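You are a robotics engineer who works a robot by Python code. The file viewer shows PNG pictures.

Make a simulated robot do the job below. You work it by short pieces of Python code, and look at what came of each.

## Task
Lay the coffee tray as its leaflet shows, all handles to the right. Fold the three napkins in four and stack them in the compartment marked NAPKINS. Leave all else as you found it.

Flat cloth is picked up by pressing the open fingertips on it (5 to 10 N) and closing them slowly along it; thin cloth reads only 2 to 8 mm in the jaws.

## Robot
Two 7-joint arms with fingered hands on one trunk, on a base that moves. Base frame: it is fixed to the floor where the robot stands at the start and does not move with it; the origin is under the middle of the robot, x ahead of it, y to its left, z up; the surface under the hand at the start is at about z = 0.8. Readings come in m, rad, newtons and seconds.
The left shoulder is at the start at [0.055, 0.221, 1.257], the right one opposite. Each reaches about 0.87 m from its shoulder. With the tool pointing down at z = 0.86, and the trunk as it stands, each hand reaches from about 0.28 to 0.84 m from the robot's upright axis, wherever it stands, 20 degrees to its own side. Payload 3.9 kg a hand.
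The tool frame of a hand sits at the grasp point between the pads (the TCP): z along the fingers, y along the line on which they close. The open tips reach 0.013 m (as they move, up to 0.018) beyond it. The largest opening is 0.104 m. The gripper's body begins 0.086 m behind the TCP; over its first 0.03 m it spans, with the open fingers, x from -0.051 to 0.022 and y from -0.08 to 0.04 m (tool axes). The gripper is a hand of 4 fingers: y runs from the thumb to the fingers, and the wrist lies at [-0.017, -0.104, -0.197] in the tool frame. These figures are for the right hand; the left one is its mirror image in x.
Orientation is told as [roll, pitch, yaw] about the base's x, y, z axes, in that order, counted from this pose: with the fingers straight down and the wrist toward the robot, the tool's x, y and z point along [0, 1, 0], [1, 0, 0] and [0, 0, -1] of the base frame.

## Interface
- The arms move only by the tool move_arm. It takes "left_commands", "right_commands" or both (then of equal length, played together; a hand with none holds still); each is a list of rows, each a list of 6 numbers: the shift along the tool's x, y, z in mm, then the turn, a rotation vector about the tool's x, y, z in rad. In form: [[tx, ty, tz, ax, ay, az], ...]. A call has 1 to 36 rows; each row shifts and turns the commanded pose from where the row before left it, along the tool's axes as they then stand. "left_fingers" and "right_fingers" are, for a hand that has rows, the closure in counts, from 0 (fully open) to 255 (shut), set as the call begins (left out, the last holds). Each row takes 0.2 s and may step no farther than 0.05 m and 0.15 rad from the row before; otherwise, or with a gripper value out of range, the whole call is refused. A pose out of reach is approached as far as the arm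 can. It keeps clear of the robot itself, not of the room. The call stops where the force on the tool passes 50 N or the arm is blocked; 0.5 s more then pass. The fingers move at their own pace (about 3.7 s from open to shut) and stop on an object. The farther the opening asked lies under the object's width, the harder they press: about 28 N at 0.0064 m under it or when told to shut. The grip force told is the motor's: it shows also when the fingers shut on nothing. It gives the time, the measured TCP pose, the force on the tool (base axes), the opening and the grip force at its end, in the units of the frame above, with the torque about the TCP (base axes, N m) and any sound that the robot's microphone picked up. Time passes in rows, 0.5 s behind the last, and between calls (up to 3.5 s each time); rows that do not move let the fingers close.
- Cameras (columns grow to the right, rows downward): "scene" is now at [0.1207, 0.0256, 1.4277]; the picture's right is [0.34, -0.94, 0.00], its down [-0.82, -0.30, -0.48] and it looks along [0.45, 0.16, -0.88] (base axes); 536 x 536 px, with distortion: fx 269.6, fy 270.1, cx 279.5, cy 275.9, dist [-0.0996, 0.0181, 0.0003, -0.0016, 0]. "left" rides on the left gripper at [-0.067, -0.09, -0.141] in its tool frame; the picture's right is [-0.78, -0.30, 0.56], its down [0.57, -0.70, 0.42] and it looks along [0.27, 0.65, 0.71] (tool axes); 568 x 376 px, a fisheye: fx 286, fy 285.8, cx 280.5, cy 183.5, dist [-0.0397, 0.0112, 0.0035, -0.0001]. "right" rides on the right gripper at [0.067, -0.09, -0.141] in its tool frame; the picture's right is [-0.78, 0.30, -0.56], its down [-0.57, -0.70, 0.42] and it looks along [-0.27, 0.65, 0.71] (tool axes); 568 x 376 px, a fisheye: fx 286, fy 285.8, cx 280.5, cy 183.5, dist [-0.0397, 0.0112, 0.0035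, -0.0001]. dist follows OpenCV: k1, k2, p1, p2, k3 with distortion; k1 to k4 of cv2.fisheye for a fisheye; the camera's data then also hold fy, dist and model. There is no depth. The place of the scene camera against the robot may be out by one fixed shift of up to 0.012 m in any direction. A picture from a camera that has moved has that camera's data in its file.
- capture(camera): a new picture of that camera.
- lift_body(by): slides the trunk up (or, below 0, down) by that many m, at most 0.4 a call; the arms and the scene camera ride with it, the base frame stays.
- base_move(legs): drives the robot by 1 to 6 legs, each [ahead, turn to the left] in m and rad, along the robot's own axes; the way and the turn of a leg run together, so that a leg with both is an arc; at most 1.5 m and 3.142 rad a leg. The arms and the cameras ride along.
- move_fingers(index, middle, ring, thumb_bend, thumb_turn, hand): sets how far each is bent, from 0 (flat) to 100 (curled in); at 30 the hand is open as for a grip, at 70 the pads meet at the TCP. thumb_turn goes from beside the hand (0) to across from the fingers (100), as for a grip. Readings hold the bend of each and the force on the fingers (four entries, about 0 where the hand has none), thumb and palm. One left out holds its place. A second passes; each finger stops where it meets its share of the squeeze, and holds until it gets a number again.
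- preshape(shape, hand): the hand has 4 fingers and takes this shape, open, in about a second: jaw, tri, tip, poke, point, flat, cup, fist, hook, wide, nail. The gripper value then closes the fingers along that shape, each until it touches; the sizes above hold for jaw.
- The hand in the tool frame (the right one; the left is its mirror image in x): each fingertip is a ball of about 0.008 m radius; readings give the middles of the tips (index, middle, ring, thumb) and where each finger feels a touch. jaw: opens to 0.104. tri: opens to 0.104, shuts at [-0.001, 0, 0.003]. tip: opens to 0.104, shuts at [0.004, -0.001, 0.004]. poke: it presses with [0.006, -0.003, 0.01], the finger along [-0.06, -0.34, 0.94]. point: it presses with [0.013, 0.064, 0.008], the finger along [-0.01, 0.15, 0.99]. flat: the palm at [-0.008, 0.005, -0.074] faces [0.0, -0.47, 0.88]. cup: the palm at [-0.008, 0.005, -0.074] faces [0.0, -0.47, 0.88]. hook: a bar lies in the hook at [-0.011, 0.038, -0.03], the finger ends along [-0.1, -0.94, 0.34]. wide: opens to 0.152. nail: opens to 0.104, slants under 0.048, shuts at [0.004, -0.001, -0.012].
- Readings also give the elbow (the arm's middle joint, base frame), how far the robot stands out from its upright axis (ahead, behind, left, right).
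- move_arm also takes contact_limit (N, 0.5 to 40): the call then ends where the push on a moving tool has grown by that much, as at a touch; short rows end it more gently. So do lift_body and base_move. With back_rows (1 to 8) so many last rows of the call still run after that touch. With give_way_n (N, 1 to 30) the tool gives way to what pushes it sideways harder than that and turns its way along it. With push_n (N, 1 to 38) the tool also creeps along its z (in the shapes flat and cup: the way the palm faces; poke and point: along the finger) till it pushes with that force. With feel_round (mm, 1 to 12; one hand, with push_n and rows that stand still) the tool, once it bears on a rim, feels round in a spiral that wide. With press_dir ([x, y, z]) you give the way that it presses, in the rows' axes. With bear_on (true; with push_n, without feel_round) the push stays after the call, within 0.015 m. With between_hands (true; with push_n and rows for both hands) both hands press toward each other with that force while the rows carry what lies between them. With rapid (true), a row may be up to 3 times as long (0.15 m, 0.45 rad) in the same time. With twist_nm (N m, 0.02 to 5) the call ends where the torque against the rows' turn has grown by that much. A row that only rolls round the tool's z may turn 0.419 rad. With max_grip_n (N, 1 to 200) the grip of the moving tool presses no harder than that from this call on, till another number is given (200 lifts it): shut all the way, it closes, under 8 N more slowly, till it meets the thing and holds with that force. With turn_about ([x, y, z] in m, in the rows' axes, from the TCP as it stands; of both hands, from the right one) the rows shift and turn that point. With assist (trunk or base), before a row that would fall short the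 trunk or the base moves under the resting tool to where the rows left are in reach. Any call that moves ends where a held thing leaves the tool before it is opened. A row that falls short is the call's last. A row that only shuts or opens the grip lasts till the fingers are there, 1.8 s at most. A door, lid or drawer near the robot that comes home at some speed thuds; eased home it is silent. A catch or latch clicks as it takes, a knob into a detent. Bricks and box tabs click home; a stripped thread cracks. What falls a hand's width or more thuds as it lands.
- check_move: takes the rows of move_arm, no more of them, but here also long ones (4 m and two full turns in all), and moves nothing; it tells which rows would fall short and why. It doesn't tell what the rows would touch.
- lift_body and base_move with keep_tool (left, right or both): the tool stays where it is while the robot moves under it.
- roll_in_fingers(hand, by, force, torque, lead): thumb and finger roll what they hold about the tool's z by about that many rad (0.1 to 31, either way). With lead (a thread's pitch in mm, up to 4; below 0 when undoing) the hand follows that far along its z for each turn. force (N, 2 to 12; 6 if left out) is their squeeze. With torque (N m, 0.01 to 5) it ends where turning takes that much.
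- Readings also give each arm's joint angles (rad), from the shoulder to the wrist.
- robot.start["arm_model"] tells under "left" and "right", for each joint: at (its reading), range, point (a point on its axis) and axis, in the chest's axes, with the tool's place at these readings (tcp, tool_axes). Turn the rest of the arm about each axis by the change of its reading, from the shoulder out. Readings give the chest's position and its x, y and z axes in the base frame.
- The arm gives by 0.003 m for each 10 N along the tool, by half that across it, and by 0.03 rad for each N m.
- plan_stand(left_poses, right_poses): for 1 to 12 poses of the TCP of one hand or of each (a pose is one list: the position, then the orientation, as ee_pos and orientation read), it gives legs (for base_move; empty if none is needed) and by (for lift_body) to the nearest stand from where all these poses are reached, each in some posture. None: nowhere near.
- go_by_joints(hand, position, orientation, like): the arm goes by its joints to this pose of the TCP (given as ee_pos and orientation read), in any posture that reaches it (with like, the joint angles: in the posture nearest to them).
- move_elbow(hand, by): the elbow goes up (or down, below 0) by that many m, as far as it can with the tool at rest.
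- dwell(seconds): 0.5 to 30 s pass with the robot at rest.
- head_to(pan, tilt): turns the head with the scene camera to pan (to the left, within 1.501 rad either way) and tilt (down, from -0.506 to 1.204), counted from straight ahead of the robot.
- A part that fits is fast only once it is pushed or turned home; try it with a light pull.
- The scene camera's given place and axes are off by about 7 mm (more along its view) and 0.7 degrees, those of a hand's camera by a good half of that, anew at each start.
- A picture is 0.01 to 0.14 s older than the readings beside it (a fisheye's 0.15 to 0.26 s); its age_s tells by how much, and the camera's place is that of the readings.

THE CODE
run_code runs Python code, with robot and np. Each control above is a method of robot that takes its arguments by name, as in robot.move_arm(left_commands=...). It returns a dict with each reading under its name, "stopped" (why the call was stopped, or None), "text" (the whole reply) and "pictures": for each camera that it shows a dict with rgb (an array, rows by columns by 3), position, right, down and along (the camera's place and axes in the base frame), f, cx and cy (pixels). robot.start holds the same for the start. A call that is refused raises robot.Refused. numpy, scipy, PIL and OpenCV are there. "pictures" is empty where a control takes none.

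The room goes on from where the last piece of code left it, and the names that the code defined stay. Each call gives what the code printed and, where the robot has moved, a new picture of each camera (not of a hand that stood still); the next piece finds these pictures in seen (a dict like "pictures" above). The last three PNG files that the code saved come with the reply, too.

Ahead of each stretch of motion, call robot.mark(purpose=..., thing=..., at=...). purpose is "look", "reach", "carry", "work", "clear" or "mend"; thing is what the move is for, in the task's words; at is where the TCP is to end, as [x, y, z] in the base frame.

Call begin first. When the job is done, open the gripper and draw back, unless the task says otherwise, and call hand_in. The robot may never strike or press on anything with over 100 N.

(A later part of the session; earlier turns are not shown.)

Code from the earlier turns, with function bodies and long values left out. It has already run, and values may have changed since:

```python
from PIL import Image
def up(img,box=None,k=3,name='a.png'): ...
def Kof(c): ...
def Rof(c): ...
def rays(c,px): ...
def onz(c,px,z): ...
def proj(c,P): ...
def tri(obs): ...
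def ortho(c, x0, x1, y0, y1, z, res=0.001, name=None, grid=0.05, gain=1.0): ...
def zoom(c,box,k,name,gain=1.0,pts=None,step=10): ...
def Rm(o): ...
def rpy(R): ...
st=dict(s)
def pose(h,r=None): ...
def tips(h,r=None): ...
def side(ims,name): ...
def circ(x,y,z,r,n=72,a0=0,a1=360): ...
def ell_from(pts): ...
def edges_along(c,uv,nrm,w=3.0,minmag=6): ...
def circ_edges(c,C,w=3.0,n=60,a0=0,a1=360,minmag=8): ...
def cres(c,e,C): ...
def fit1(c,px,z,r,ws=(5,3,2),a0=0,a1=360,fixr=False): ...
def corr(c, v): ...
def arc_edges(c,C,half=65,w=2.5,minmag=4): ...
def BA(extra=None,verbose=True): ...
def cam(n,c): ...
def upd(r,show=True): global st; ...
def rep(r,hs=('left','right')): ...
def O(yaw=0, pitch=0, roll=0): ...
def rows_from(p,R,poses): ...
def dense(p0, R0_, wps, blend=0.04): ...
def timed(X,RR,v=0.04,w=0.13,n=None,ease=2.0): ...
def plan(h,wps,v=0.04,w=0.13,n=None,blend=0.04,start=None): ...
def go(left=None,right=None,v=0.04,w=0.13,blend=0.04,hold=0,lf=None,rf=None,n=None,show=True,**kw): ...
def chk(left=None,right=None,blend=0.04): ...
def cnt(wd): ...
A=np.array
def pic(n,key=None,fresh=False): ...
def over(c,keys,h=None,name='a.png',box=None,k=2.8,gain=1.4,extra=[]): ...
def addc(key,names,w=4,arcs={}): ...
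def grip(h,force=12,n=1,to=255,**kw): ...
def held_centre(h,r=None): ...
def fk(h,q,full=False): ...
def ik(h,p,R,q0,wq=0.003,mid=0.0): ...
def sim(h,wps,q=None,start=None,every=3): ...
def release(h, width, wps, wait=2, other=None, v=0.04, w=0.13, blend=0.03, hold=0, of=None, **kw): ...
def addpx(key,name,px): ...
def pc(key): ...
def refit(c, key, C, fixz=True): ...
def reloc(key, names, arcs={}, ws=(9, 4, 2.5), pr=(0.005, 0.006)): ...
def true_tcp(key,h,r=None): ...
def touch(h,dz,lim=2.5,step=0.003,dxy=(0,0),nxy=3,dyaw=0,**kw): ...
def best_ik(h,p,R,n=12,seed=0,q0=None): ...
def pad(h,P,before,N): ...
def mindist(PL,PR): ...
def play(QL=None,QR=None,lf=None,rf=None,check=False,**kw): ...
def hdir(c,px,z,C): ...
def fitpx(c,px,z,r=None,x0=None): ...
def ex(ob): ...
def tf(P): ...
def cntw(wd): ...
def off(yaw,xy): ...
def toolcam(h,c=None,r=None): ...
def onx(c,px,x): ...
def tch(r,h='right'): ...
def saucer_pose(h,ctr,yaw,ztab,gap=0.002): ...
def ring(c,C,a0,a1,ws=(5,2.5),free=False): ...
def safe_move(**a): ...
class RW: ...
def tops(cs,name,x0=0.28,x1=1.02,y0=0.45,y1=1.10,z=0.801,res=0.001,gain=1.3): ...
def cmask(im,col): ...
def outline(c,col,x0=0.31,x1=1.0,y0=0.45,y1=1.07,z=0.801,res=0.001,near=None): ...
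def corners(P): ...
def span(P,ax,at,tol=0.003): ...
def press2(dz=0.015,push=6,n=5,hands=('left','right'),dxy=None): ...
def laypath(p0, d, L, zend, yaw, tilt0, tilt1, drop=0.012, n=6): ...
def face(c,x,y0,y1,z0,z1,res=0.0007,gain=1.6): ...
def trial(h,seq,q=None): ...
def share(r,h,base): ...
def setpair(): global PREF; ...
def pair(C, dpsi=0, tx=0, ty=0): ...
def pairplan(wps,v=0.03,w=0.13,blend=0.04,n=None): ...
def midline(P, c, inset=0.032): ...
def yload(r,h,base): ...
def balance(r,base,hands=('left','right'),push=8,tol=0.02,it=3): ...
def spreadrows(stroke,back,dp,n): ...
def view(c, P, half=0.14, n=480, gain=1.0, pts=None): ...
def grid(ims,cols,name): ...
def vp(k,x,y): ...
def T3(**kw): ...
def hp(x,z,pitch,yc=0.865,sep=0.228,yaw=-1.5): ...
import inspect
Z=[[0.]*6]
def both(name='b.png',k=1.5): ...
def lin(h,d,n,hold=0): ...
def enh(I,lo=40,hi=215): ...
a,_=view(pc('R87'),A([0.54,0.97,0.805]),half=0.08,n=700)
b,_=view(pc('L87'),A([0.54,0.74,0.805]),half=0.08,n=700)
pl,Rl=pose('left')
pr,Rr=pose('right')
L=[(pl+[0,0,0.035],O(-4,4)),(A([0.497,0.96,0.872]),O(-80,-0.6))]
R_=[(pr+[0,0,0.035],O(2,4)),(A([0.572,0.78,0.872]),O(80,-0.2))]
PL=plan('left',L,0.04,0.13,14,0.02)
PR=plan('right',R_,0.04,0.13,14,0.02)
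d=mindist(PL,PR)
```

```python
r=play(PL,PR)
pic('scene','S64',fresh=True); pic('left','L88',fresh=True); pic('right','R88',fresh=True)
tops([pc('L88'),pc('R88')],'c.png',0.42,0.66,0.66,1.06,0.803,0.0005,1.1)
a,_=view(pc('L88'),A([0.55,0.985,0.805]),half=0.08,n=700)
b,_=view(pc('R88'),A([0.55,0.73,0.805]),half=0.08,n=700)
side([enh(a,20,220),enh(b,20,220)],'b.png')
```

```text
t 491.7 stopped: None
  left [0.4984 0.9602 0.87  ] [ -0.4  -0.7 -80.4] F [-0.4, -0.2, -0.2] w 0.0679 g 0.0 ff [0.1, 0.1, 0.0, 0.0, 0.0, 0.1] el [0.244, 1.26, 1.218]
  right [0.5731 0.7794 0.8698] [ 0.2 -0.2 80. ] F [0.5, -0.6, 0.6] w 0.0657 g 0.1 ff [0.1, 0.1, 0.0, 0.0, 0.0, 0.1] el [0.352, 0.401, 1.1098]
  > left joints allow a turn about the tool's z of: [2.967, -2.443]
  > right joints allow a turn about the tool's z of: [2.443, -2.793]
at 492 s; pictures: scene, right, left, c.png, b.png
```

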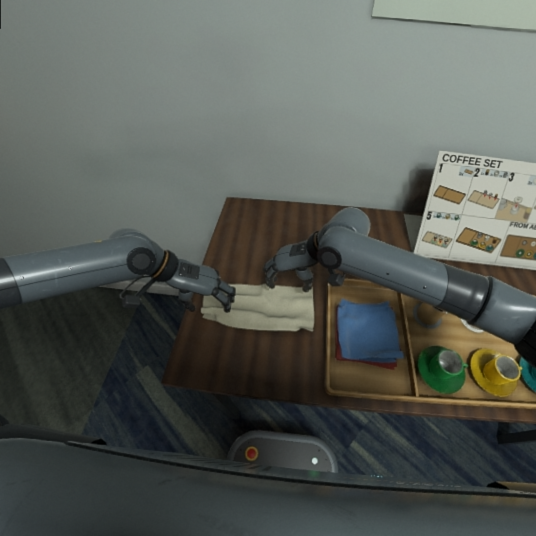

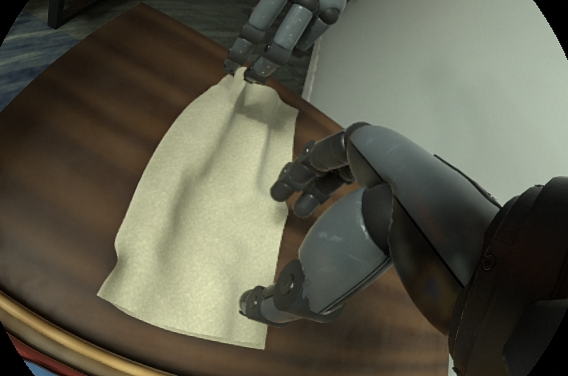

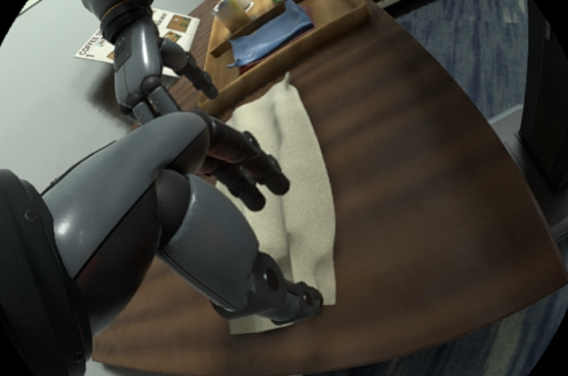

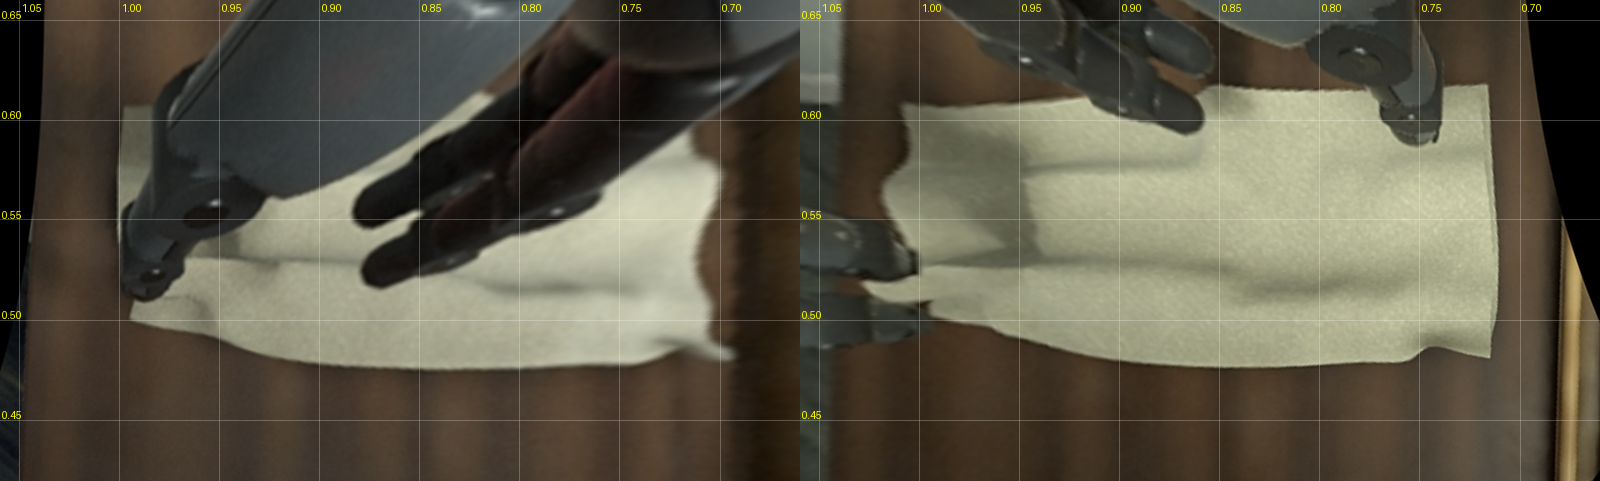

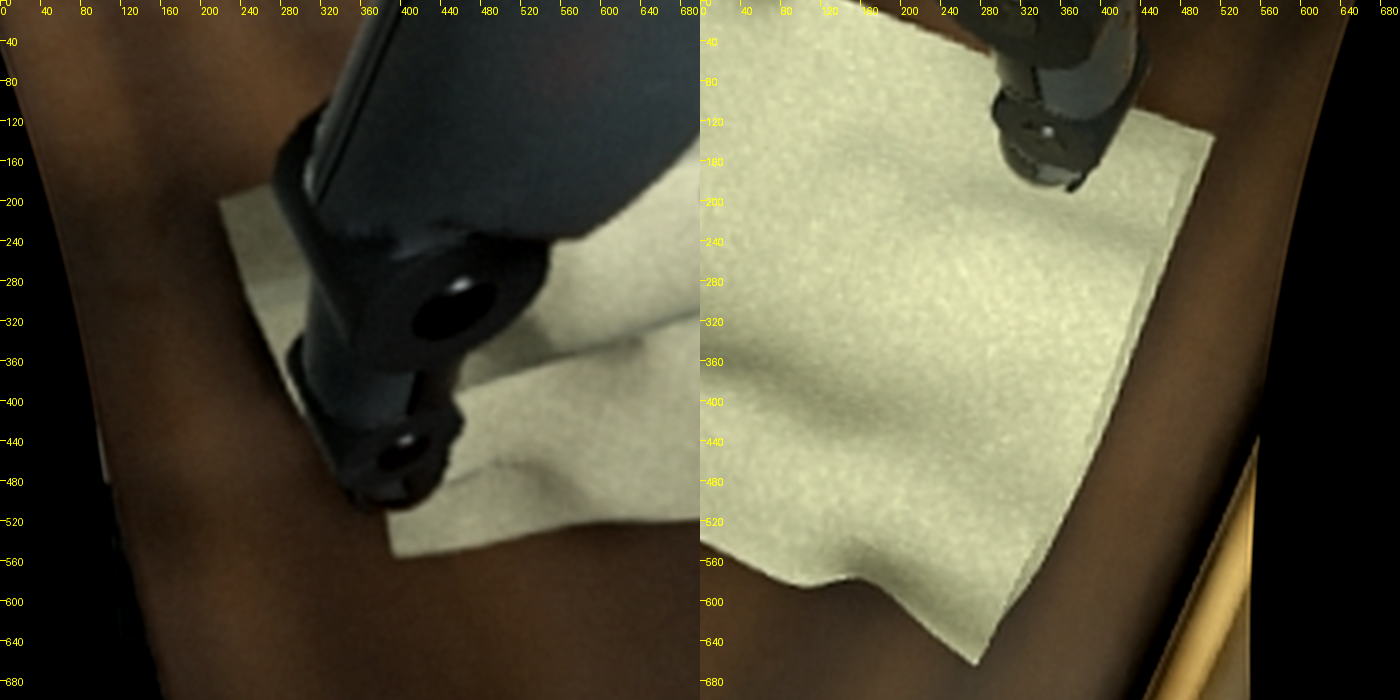

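```python
c0=pc('L88'); p0,R0=pose('left')
def camat(p,R,c0=c0,p0=p0,R0=R0):
    M=R@R0.T; c=dict(c0); c['position']=p+M@(A(c0['position'])-p0)
    for k in('right','down','along'): c[k]=M@A(c0[k])
    return c
for (p,o) in [([0.53,0.985,0.885],(-80,-35)),([0.53,0.985,0.885],(-80,-45)),([0.51,0.98,0.885],(-75,-45)),([0.55,0.985,0.885],(-90,-45))]:
    p=A(p); R=O(*o); c=camat(p,R)
    th=p+R@A(st['left_fingertips'][3]); cp=A(c['position'])
    d=th-cp; hit=cp+d*(1.0-cp[1])/d[1]
    print(o,np.round(cp,3),np.round(proj(c,A([[0.49,1.0,0.805],[0.55,1.0,0.805],[0.61,1.0,0.805]]))).tolist(),'thumb',np.round(th,3),'ray at y=1',np.round(hit,3))
chk(left=[(A([0.53,0.985,0.885]),O(-80,-42))])
```

```text
(-80, -35) [0.443 1.121 0.947] [[401.0, 307.0], [324.0, 335.0], [264.0, 350.0]] thumb [0.525 1.017 0.859] ray at y=1 [0.538 1.    0.844]
(-80, -45) [0.442 1.129 0.92 ] [[404.0, 318.0], [323.0, 347.0], [261.0, 362.0]] thumb [0.526 1.012 0.853] ray at y=1 [0.534 1.    0.847]
(-75, -45) [0.409 1.116 0.92 ] [[372.0, 338.0], [298.0, 355.0], [245.0, 362.0]] thumb [0.503 1.006 0.853] ray at y=1 [0.509 1.    0.849]
(-90, -45) [0.488 1.142 0.92 ] [[434.0, 292.0], [351.0, 338.0], [279.0, 367.0]] thumb [0.55  1.012 0.853] ray at y=1 [0.556 1.    0.847]
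8 every row is in reach
left fingertips at the last pose, as now bent (base frame): [[0.525, 0.95, 0.909], [0.546, 0.954, 0.909], [0.552, 1.031, 0.92], [0.524, 1.014, 0.854]]
at 492 s; pictures: scene
```

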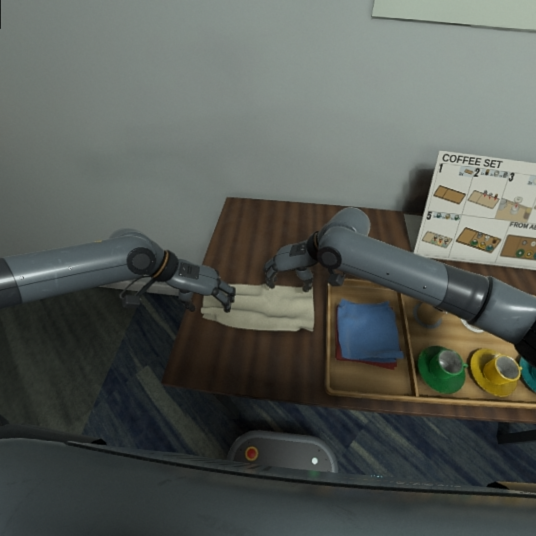

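```python
robot.mark(purpose='look',thing='beige napkin',at=[0.53,0.993,0.883])
r=go(left=[(A([0.53,0.993,0.883]),O(-80,-40))])
pic('left','L89',fresh=True); pic('scene','S65',fresh=True)
a,_=view(pc('L89'),A([0.555,1.0,0.806]),half=0.07,n=1100)
enh(a.crop((0,300,1100,800)),10,200).save('b.png')
tops([pc('S65')],'c.png',0.42,0.66,0.66,1.06,0.803,0.0005,1.0)
```

```text
t 493.7 stopped: None
  left [0.5292 0.9926 0.8827] [ -0.5 -40.  -79.5] F [-0.4, -0.4, -0.3] w 0.0679 g 0.0 ff [0.0, 0.0, 0.0, 0.0, 0.1, 0.1] el [0.197, 1.2398, 1.118]
  right [0.5729 0.7795 0.8696] [ 0.3 -0.2 79.9] F [0.3, -0.5, 0.2] w 0.0657 g 0.0 ff [0.0, 0.1, 0.1, 0.0, 0.0, 0.1] el [0.352, 0.401, 1.1098]
  > left joints allow a turn about the tool's z of: [2.094, -1.396]
at 494 s; pictures: scene, left, b.png, c.png
```

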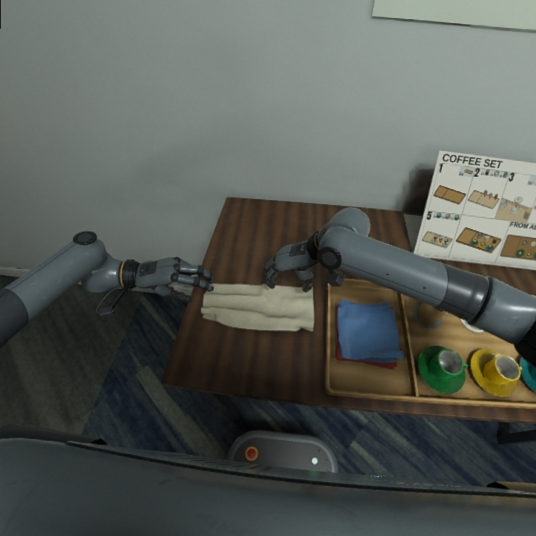

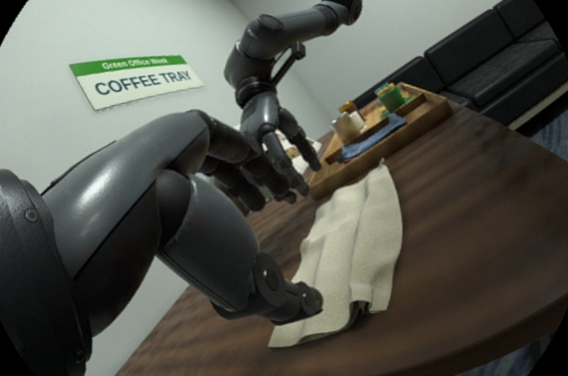

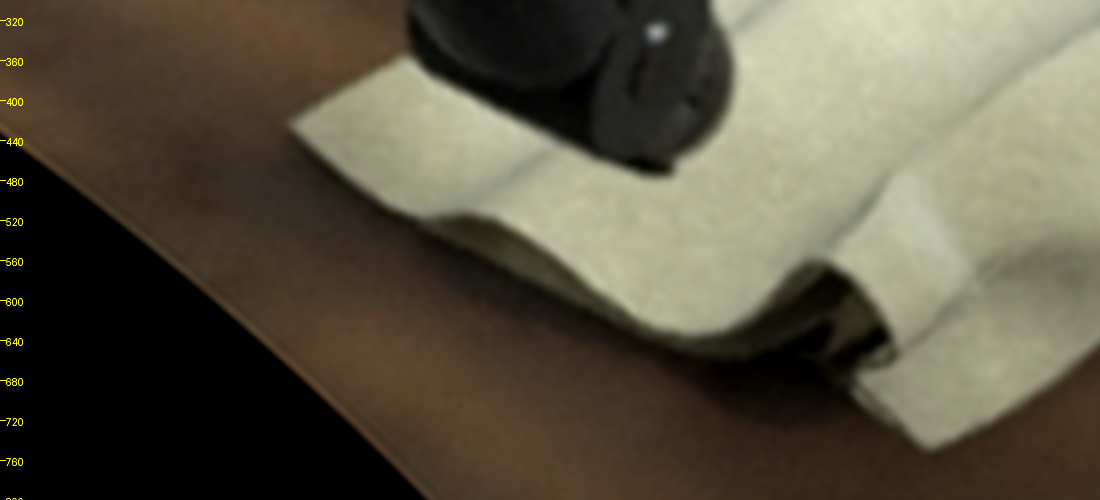

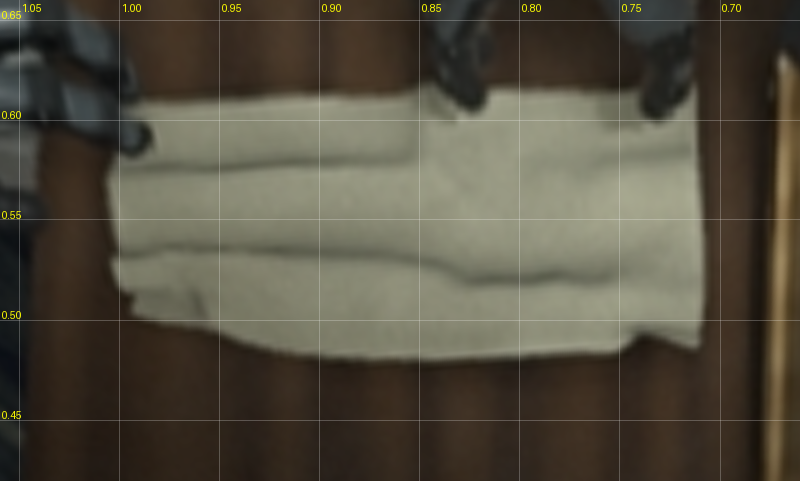

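```python
acc=np.mean([pic('left',fresh=True)['rgb'].astype(float) for i in range(6)],0)
c=dict(pc('L89')); c['rgb']=np.clip(255*(acc/255)**(1/2.0),0,255).astype(np.uint8)
a,_=view(c,A([0.58,1.0,0.806]),half=0.04,n=900); b,_=view(c,A([0.52,1.0,0.806]),half=0.04,n=900)
side([enh(a.crop((0,200,900,750)),40,230),enh(b.crop((0,200,900,750)),30,200)],'b.png')
zoom(c,(260,280,400,360),10,'a.png')
```

```text
at 494 s; pictures: b.png, a.png
```

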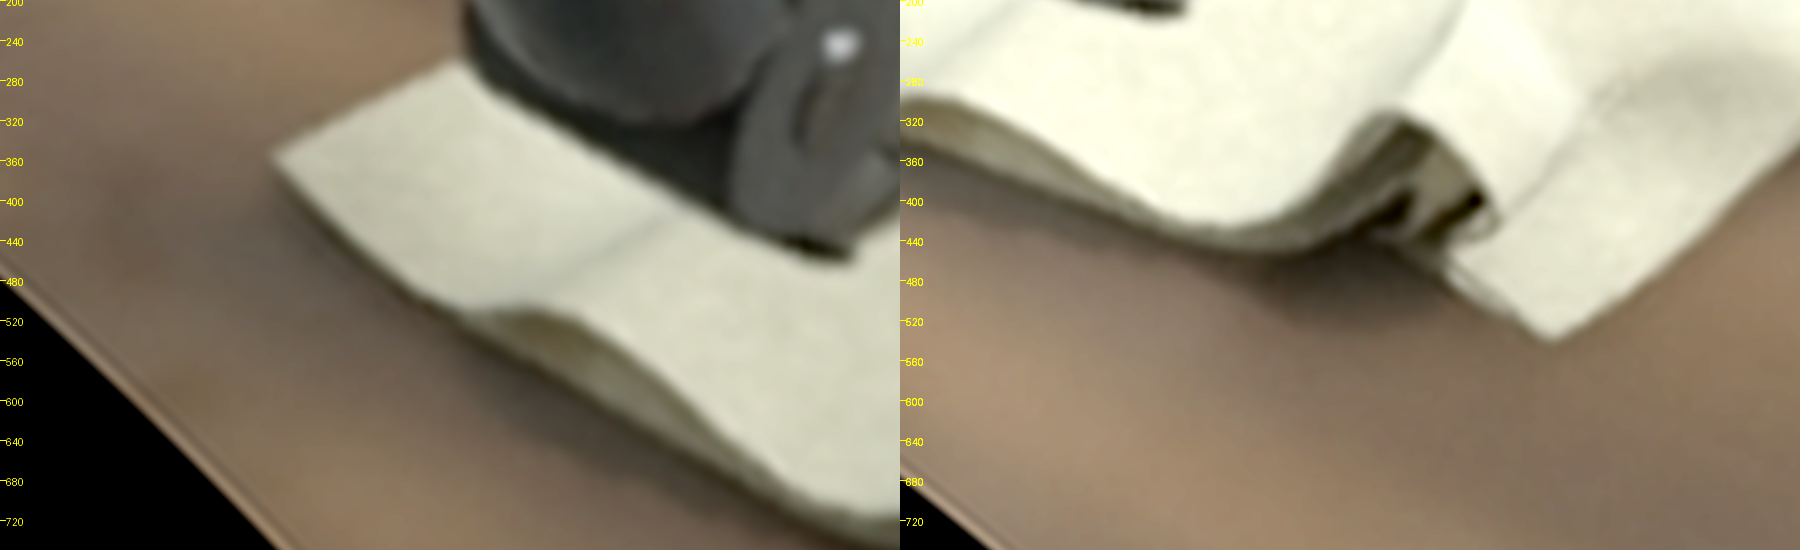

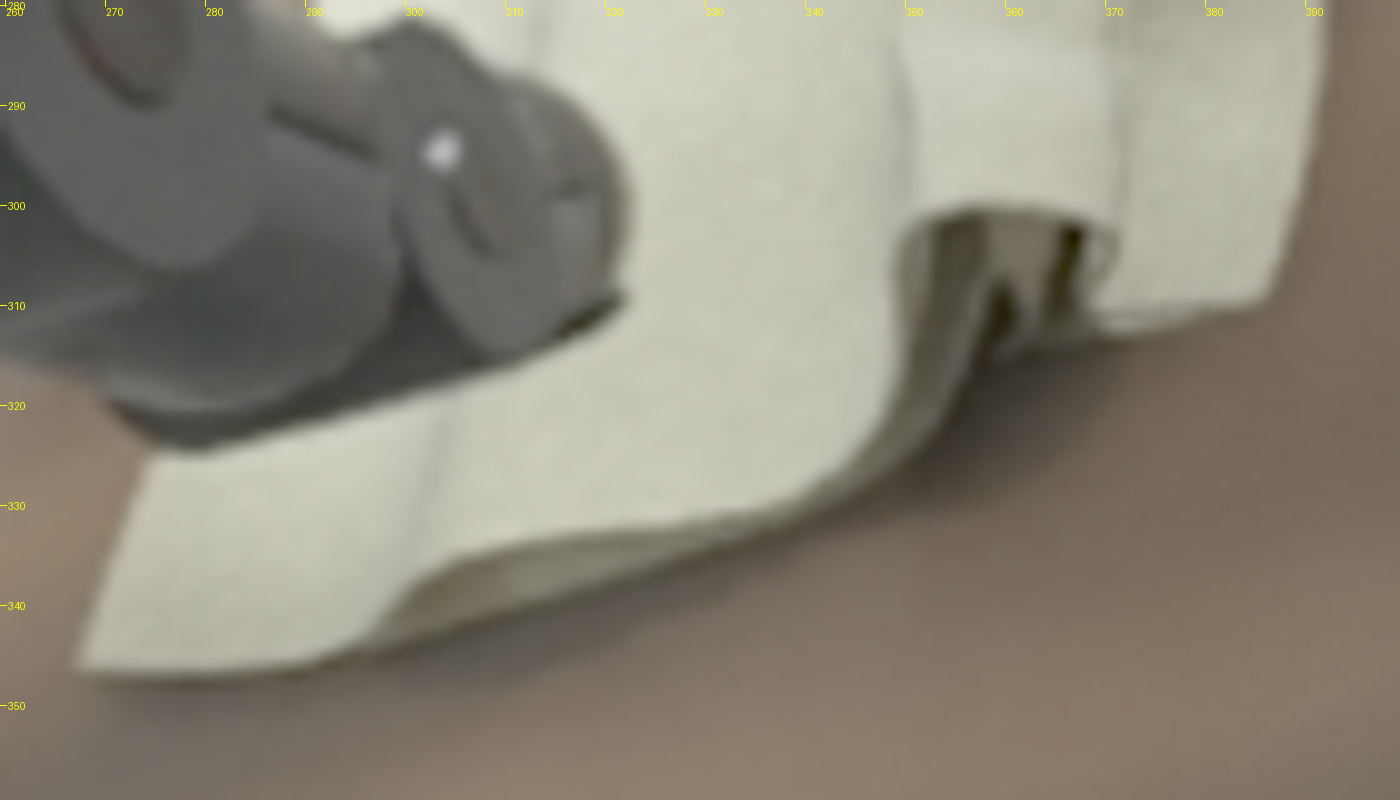

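```python
robot.mark(purpose='mend',thing='beige napkin',at=[0.503,0.94,0.82])
RL=O(-88,-15); tl=A(st['left_fingertips'][3]); pL=A([0.502,0.978,0.834])-RL@tl; print(pL)
L=[(pL+[0.002,0.006,0.02],O(-87,-20)),(pL,RL)]
R_=[(A([0.589,0.848,0.858]),O(90,-0.2)),(A([0.590,0.8605,0.837]),O(91.5,-0.2))]
PL=plan('left',L,0.025,0.1,8,0.02); PR=plan('right',R_,0.025,0.1,8,0.02)
print(len(PL),len(PR),mindist(PL,PR))
r=play(PL,PR,rf=cnt(0.045))
pic('left','L90',fresh=True); pic('right','R90',fresh=True)
tops([pc('L90'),pc('R90')],'c.png',0.42,0.66,0.66,1.06,0.803,0.0005,1.1)
for h in('left','right'):
    p,R=pose(h); print(h,[np.round(p+R@A(t),4) for t in st[h+'_fingertips']])
```

```text
[0.5029 0.9386 0.8478]
8 8 [0.18 0.16 0.14 0.12 0.1  0.09 0.09 0.09]
t 495.7 stopped: None
  left [0.503  0.9389 0.8479] [  0.  -15.  -87.6] F [-0.3, 0.1, 0.3] w 0.0679 g 0.0 ff [0.0, 0.0, 0.0, 0.0, 0.0, 0.0] el [0.226, 1.245, 1.144]
  right [0.5899 0.8604 0.8369] [-0.1 -0.1 91.5] F [0.5, -0.4, 0.9] w 0.0453 g 0.0 ff [0.0, 0.1, 0.0, 0.0, 0.0, 0.0] el [0.386, 0.4909, 1.1019]
  > left joints allow a turn about the tool's z of: [2.618, -0.524]
  > right joints allow a turn about the tool's z of: [2.269, -0.873]
left [array([0.4936, 0.8978, 0.8552]), array([0.5155, 0.8979, 0.8545]), array([0.5325, 0.9613, 0.8975]), array([0.5019, 0.9783, 0.8341])]
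right [array([0.5789, 0.8902, 0.8334]), array([0.5999, 0.891 , 0.8336]), array([0.6199, 0.8538, 0.8908]), array([0.5909, 0.8297, 0.8339])]
at 496 s; pictures: scene, right, left, c.png
```

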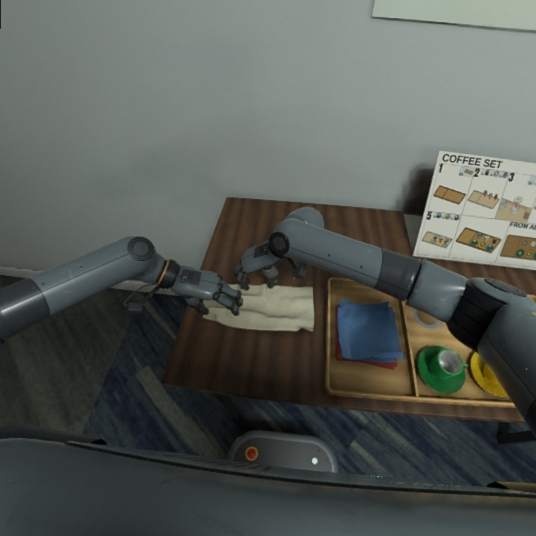

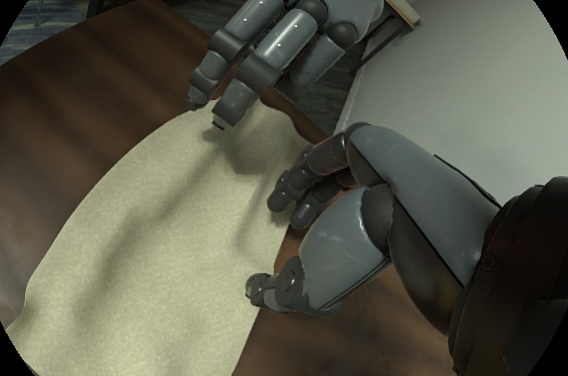

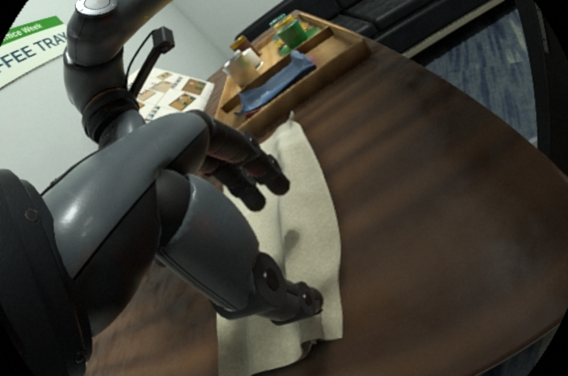

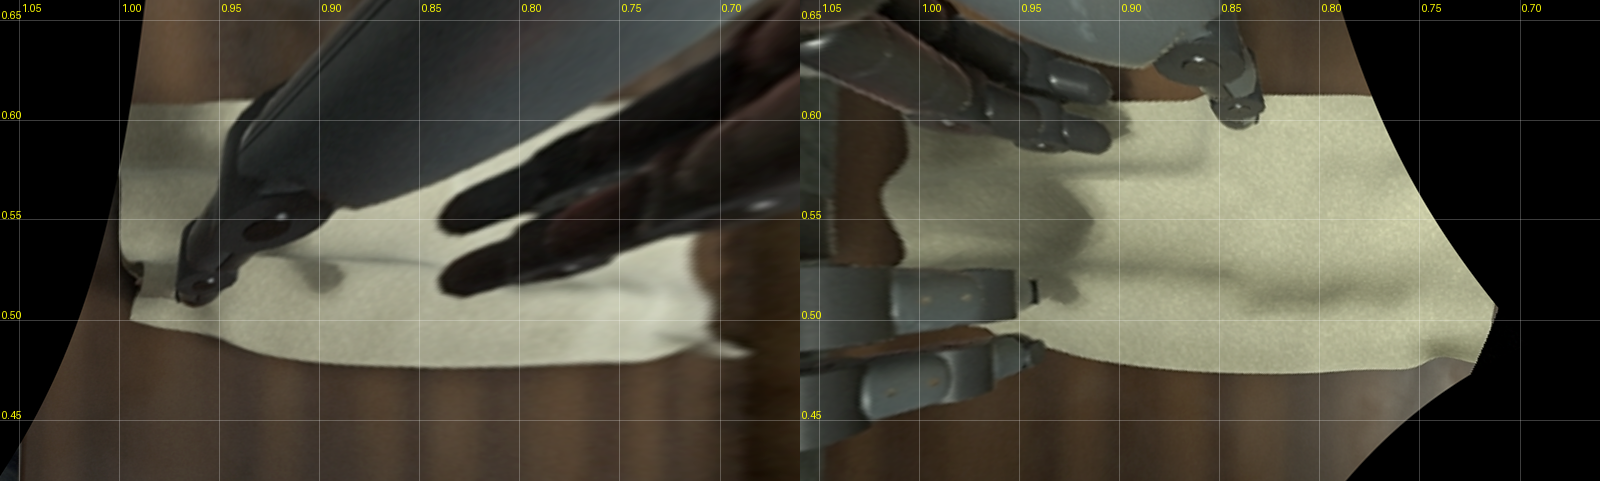

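```python
base=dict(st); baseR=dict(st)
r=press2(dz=0.017,push=6,n=4)
print(yload(r,'right',base),yload(r,'left',base))
both()
```

```text
t 497.2 stopped: None
  left [0.5033 0.9368 0.8238] [  0.2 -14.5 -87.6] F [-0.6, 0.7, 6.3] w 0.0676 g 0.0 ff [0.0, 0.0, 0.0, 0.0, 2.2, 0.0] el [0.2281, 1.2381, 1.13]
  right [0.5897 0.8611 0.8145] [-0.2 -0.5 91.5] F [0.8, -0.9, 6.7] w 0.0441 g 0.1 ff [0.1, 0.0, 0.1, 0.0, 0.0, 0.1] el [0.382, 0.5, 1.0939]
  > left joints allow a turn about the tool's z of: [2.618, -0.524]
  > right joints allow a turn about the tool's z of: [2.094, -0.698]
   tips [[-0.0111, 0.0412, 0.0035], [0.0108, 0.0418, 0.0044], [0.0304, -0.0076, -0.0534], [0.0005, -0.0416, 0.0031]] [44.0, 44.0, 95.0, 44.0, 99.0] ['left_touch: [-, -, -, [-0.0045, -0.0481, 0.0119]]']
   tips [[0.0094, 0.0293, 0.0032], [-0.0108, 0.0303, 0.0034], [-0.0299, -0.0073, -0.0539], [-0.0002, -0.0307, 0.0029]] [53.0, 53.0, 95.0, 53.0, 100.0] []
(np.float64(0.03207013430786012), np.float64(5.803140618640642)) (np.float64(-0.042528541318042), np.float64(5.963238351440406))
at 497 s; pictures: scene, right, left, b.png
```

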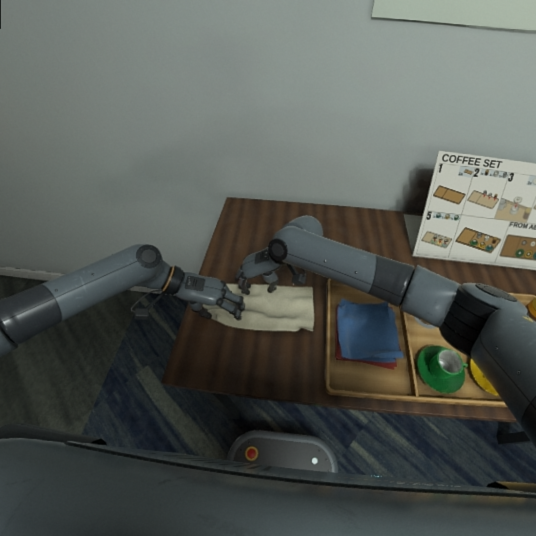

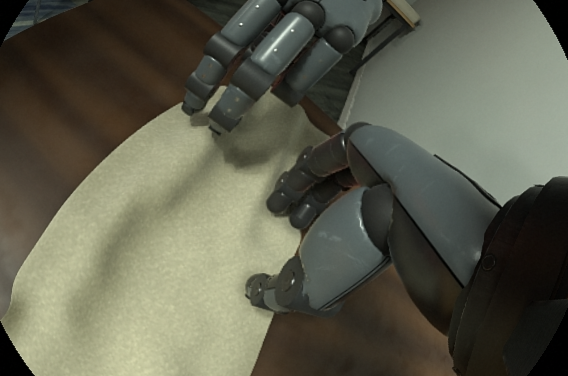

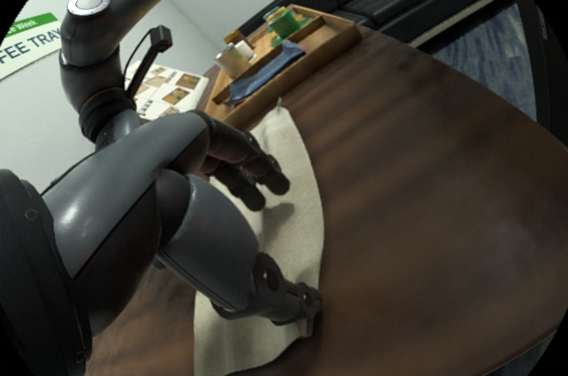

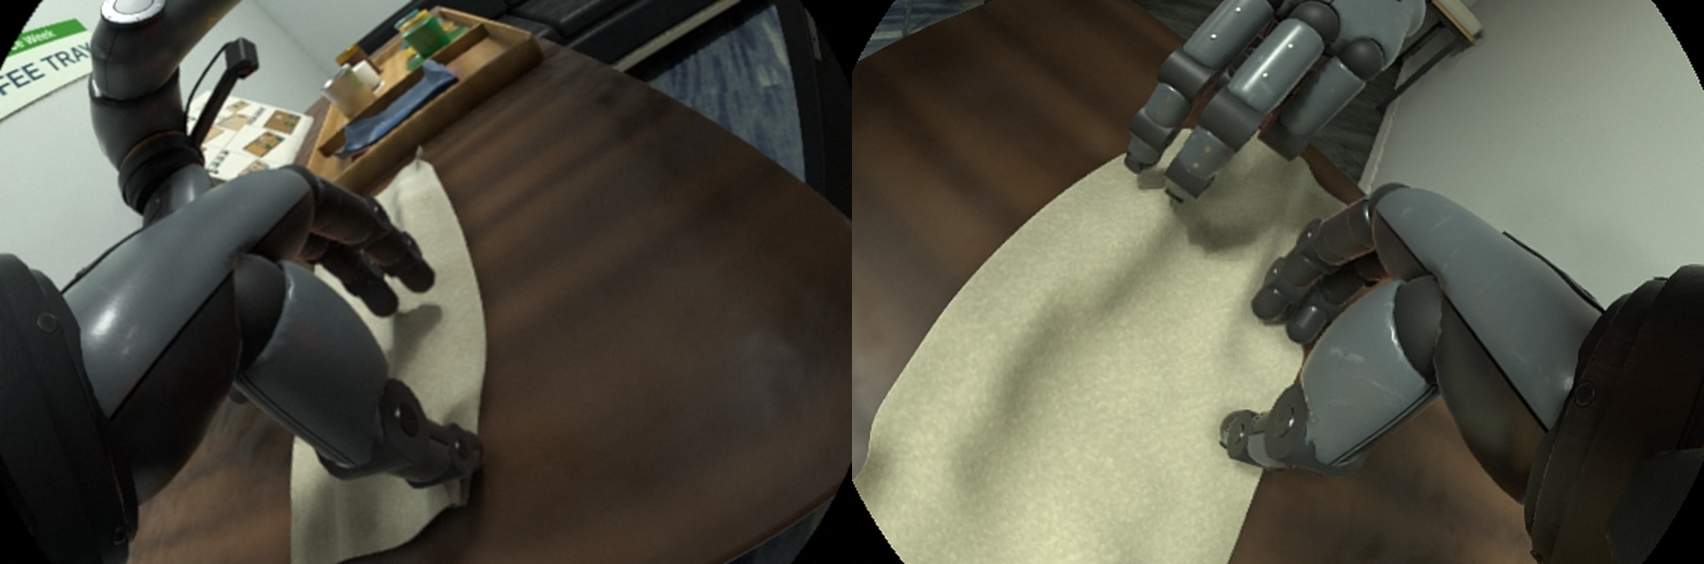

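```python
r=upd(robot.move_arm(left_commands=lin('left',[-0.027,0.001,0],6,1),push_n=5))
pic('left','L91',fresh=True); pic('right','R91',fresh=True)
tops([pc('L91'),pc('R91')],'c.png',0.42,0.66,0.66,1.06,0.803,0.0005,1.1)
```

```text
t 499.2 stopped: None
  left [0.4767 0.9368 0.8232] [  0.4 -14.6 -87.9] F [1.7, -0.6, 6.4] w 0.0654 g 0.0 ff [0.1, 0.0, 0.1, 0.0, 2.6, 0.0] el [0.2109, 1.2461, 1.1382]
  right [0.5898 0.8609 0.8146] [-0.2 -0.4 91.5] F [0.5, -0.7, 6.9] w 0.0433 g 0.0 ff [0.1, 0.0, 0.0, 0.0, 0.1, 0.0] el [0.382, 0.5, 1.0939]
  > left joints allow a turn about the tool's z of: [3.665, -0.524]
at 499 s; pictures: scene, left, c.png
```

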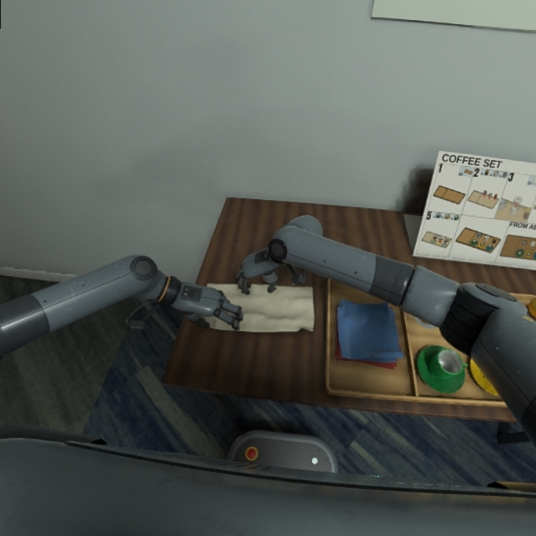

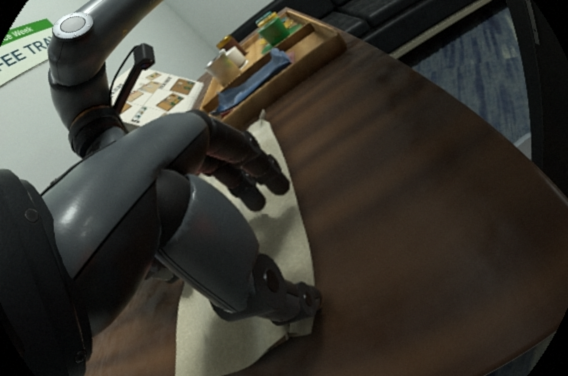

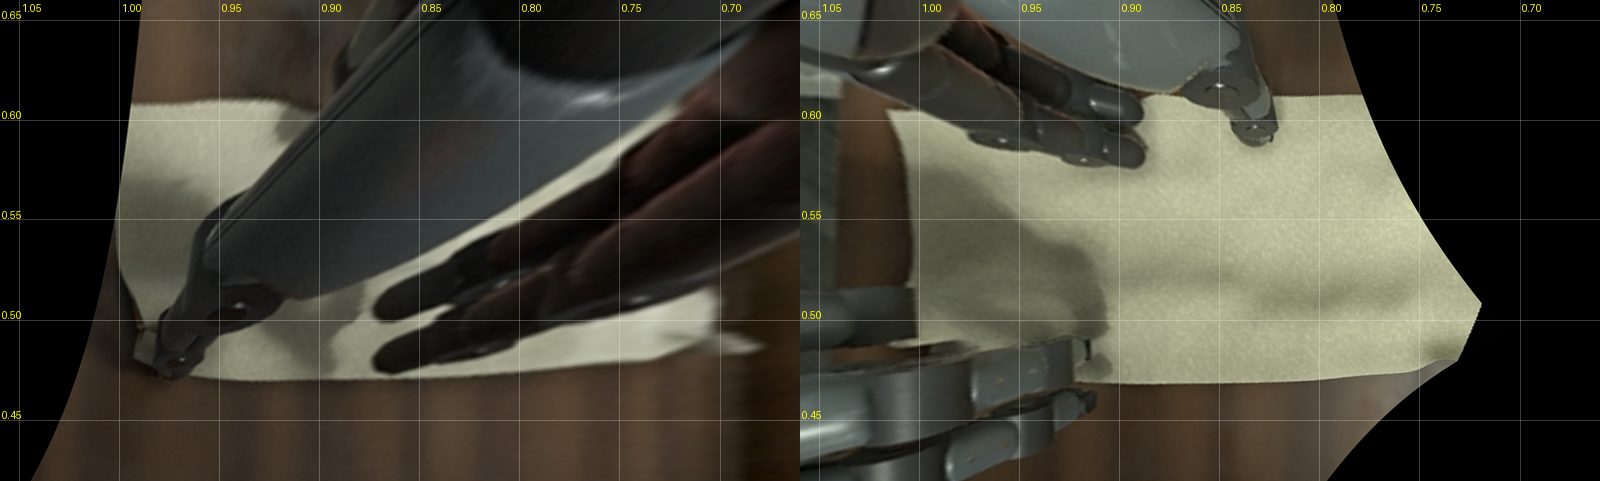

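```python
robot.mark(purpose='reach',thing='beige napkin',at=[0.497,0.855,0.815])
pl,Rl=pose('left')
L=[(pl+[0,0,0.028],O(-88,-13)),(A([0.494,0.875,0.848]),O(-88.5,-3)),(A([0.497,0.855,0.837]),O(-88.5,-0.7))]
r=go(left=L,v=0.022,w=0.1,blend=0.015,lf=cnt(0.045))
pic('left','L92',fresh=True); pic('right','R92',fresh=True); pic('scene','S66',fresh=True)
tops([pc('L92'),pc('S66')],'c.png',0.42,0.66,0.66,1.06,0.803,0.0005,1.1)
```

```text
t 501.2 stopped: None
  left [0.496  0.8555 0.8351] [  0.1  -1.1 -88.4] F [-0.3, 0.2, 0.0] w 0.0445 g 0.0 ff [0.0, 0.0, 0.1, 0.1, 0.1, 0.0] el [0.2738, 1.211, 1.1171]
  right [0.59   0.8609 0.8143] [-0.2 -0.1 91.5] F [0.0, -0.9, 6.8] w 0.0453 g 0.0 ff [0.1, 0.0, 0.0, 0.0, 0.0, 0.1] el [0.3831, 0.4999, 1.094]
  > left joints allow a turn about the tool's z of: [1.222, -2.618]
at 501 s; pictures: scene, left, c.png
```

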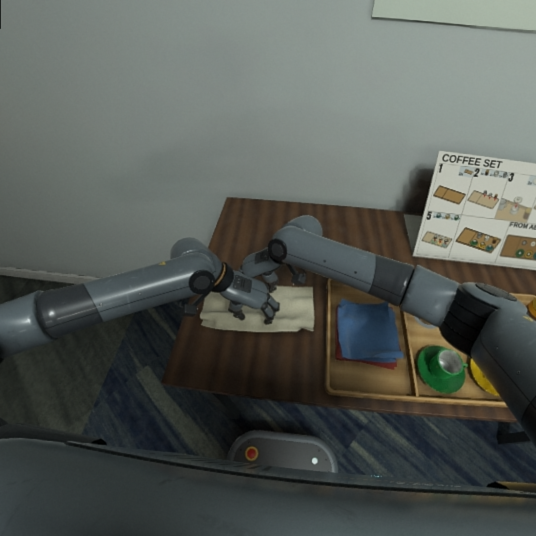

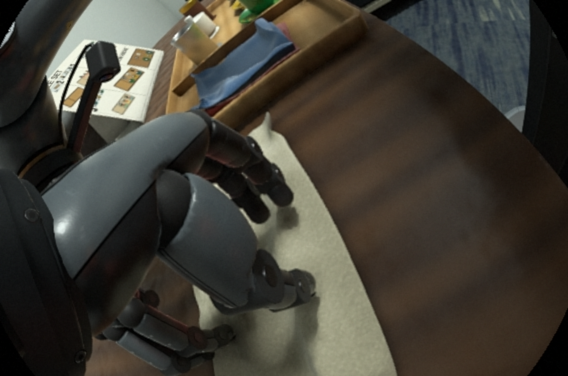

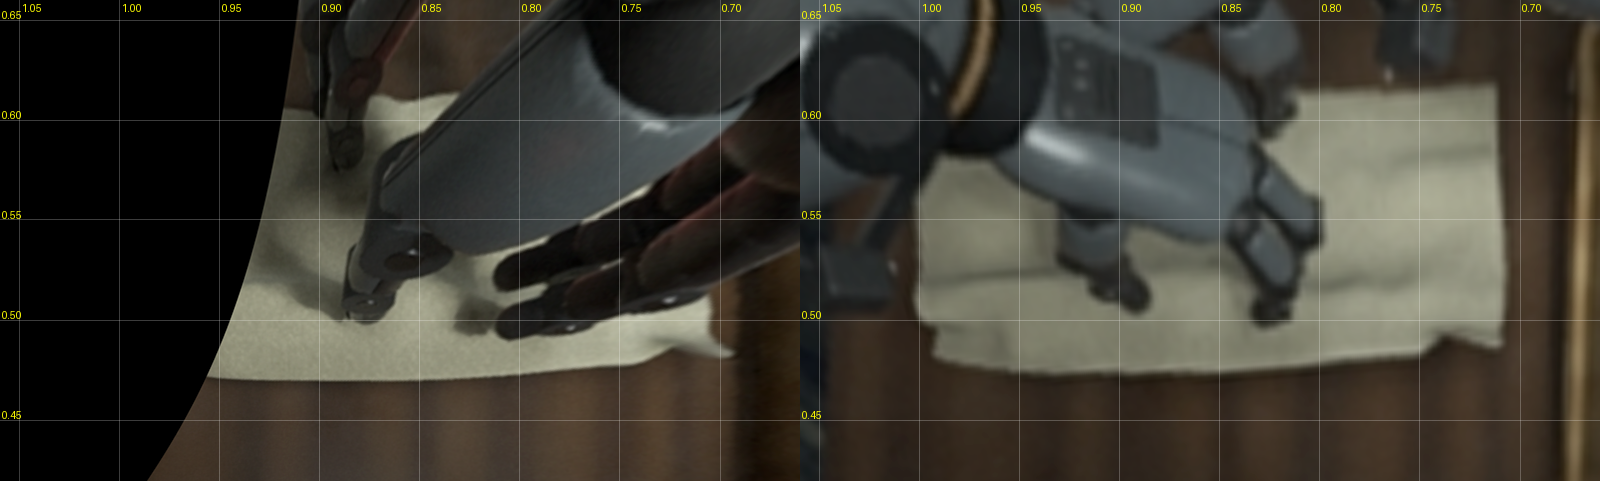

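```python
robot.mark(purpose='work',thing='beige napkin',at=[0.543,0.858,0.814])
base=dict(st)
for k in('right_force','right_ft_torque'): base[k]=baseR[k]
r=press2(dz=0.015,push=8,hands=('left',))
r,Y=balance(r,base)
rep(r); both()
```

```text
t 503.1 stopped: None
  left [0.4963 0.8547 0.8135] [ -0.1  -0.8 -88.4] F [-1.2, 1.1, 9.1] w 0.0454 g 0.1 ff [0.0, 0.1, 0.1, 0.0, 0.0, 0.0] el [0.2749, 1.2051, 1.1071]
  right [0.5896 0.8611 0.8142] [-0.3 -0.1 91.5] F [1.0, 0.2, 5.6] w 0.0456 g 0.0 ff [0.0, 0.0, 0.0, 0.0, 0.1, 0.0] el [0.3831, 0.4999, 1.094]
  > left joints allow a turn about the tool's z of: [1.222, -2.618]
   tips [[-0.0102, 0.0305, 0.0041], [0.011, 0.0302, 0.004], [0.0304, -0.0076, -0.0534], [-0.0001, -0.0314, 0.0039]] [53.0, 53.0, 95.0, 52.0, 100.0] []
{'left': (np.float64(-0.0275), np.float64(9.1)), 'right': (np.float64(-0.0077), np.float64(4.7))}
{'left': (np.float64(-0.0386), np.float64(8.7)), 'right': (np.float64(0.0253), np.float64(6.4))}
{'left': (np.float64(-0.0105), np.float64(8.6)), 'right': (np.float64(0.0017), np.float64(8.7))}
t 505.6 stopped: None
  left [0.4962 0.854  0.8136] [ -0.1  -0.2 -88.4] F [-0.7, 0.9, 8.6] w 0.0437 g 0.0 ff [0.1, 0.1, 0.1, 0.1, 0.1, 0.0] el [0.276, 1.2039, 1.107]
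  right [0.5896 0.8611 0.8143] [-0.4 -0.5 91.6] F [0.6, -1.7, 9.6] w 0.0447 g 0.1 ff [0.1, 0.0, 0.0, 0.1, 0.1, 0.0] el [0.3821, 0.5002, 1.0941]
  > left joints allow a turn about the tool's z of: [1.222, -2.793]
  > right joints allow a turn about the tool's z of: [1.396, -0.698]
at 506 s; pictures: scene, left, b.png
```

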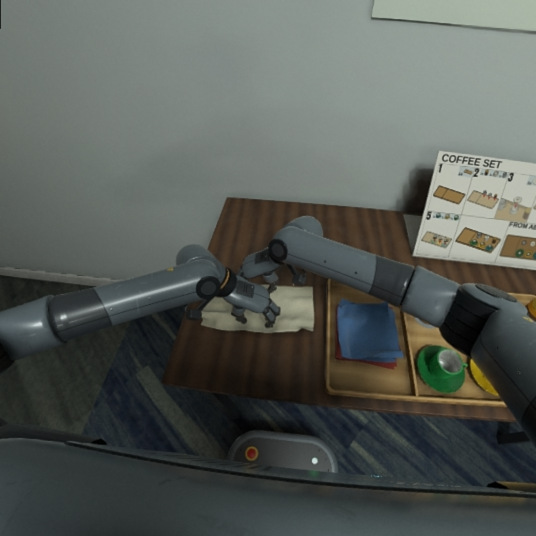

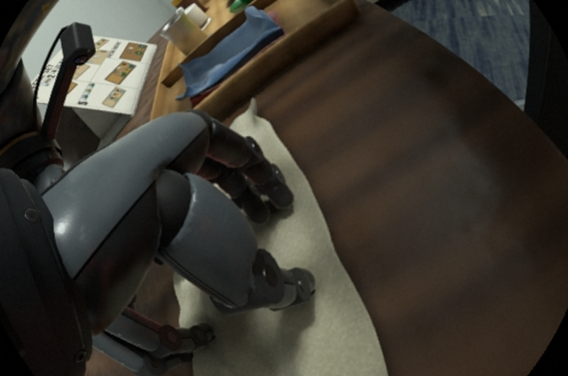

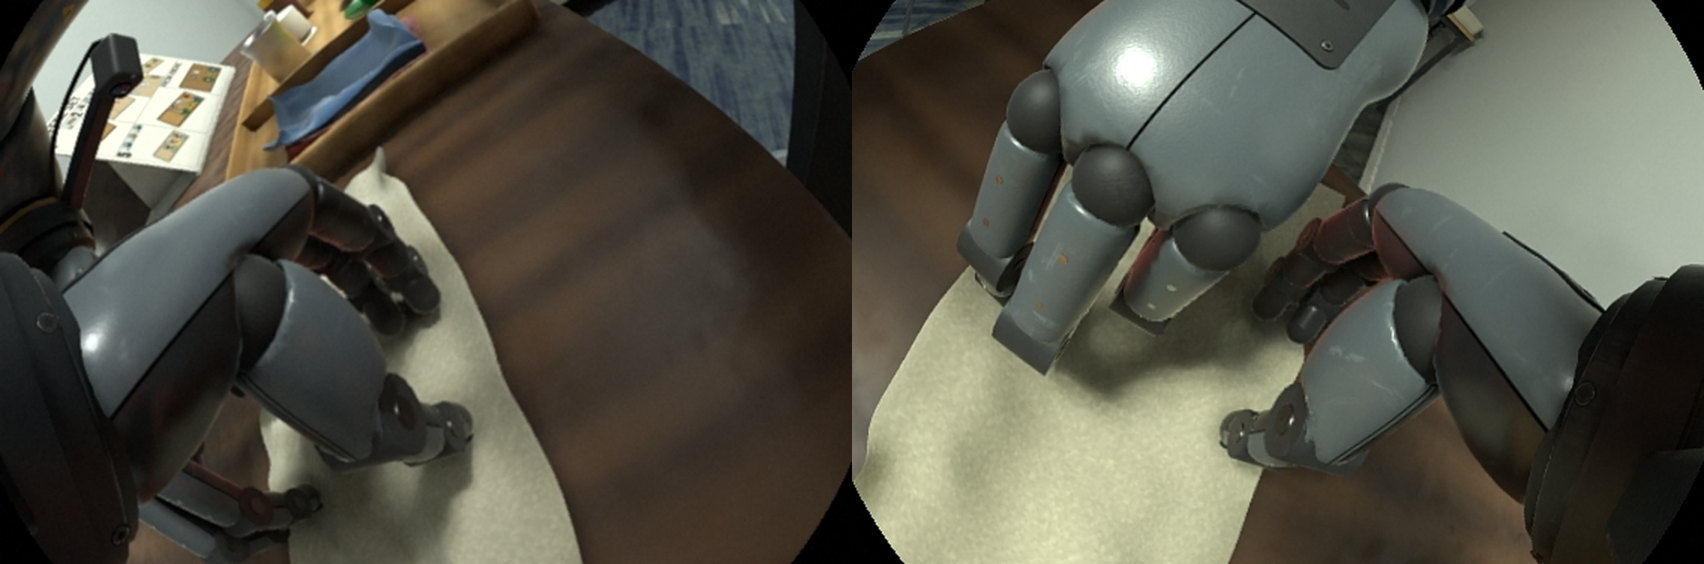

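```python
r=upd(robot.move_arm(left_commands=Z*4,right_commands=Z*4,left_fingers=cnt(0.028),right_fingers=cnt(0.028),push_n=8,max_grip_n=7))
pic('scene','S67',fresh=True); both()
a,_=view(pc('S67'),A([0.53,0.857,0.81]),half=0.17,n=800); a.save('a.png')
```

```text
t 507.8 stopped: None
  left [0.4963 0.8534 0.813 ] [ -0.2  -0.5 -88.4] F [-1.6, -1.1, 10.3] w 0.0236 g 0.5 ff [0.0, 0.0, 0.1, 0.0, 0.0, 0.1] el [0.2761, 1.203, 1.1059]
  right [0.5894 0.8617 0.814 ] [-0.5 -0.5 91.6] F [0.0, 0.3, 9.5] w 0.0215 g 0.9 ff [0.1, 0.0, 0.0, 0.0, 0.0, 0.0] el [0.3822, 0.5, 1.093]
  > left joints allow a turn about the tool's z of: [1.222, -2.618]
  > right joints allow a turn about the tool's z of: [1.396, -0.698]
at 508 s; pictures: scene, right, left, b.png, a.png
```

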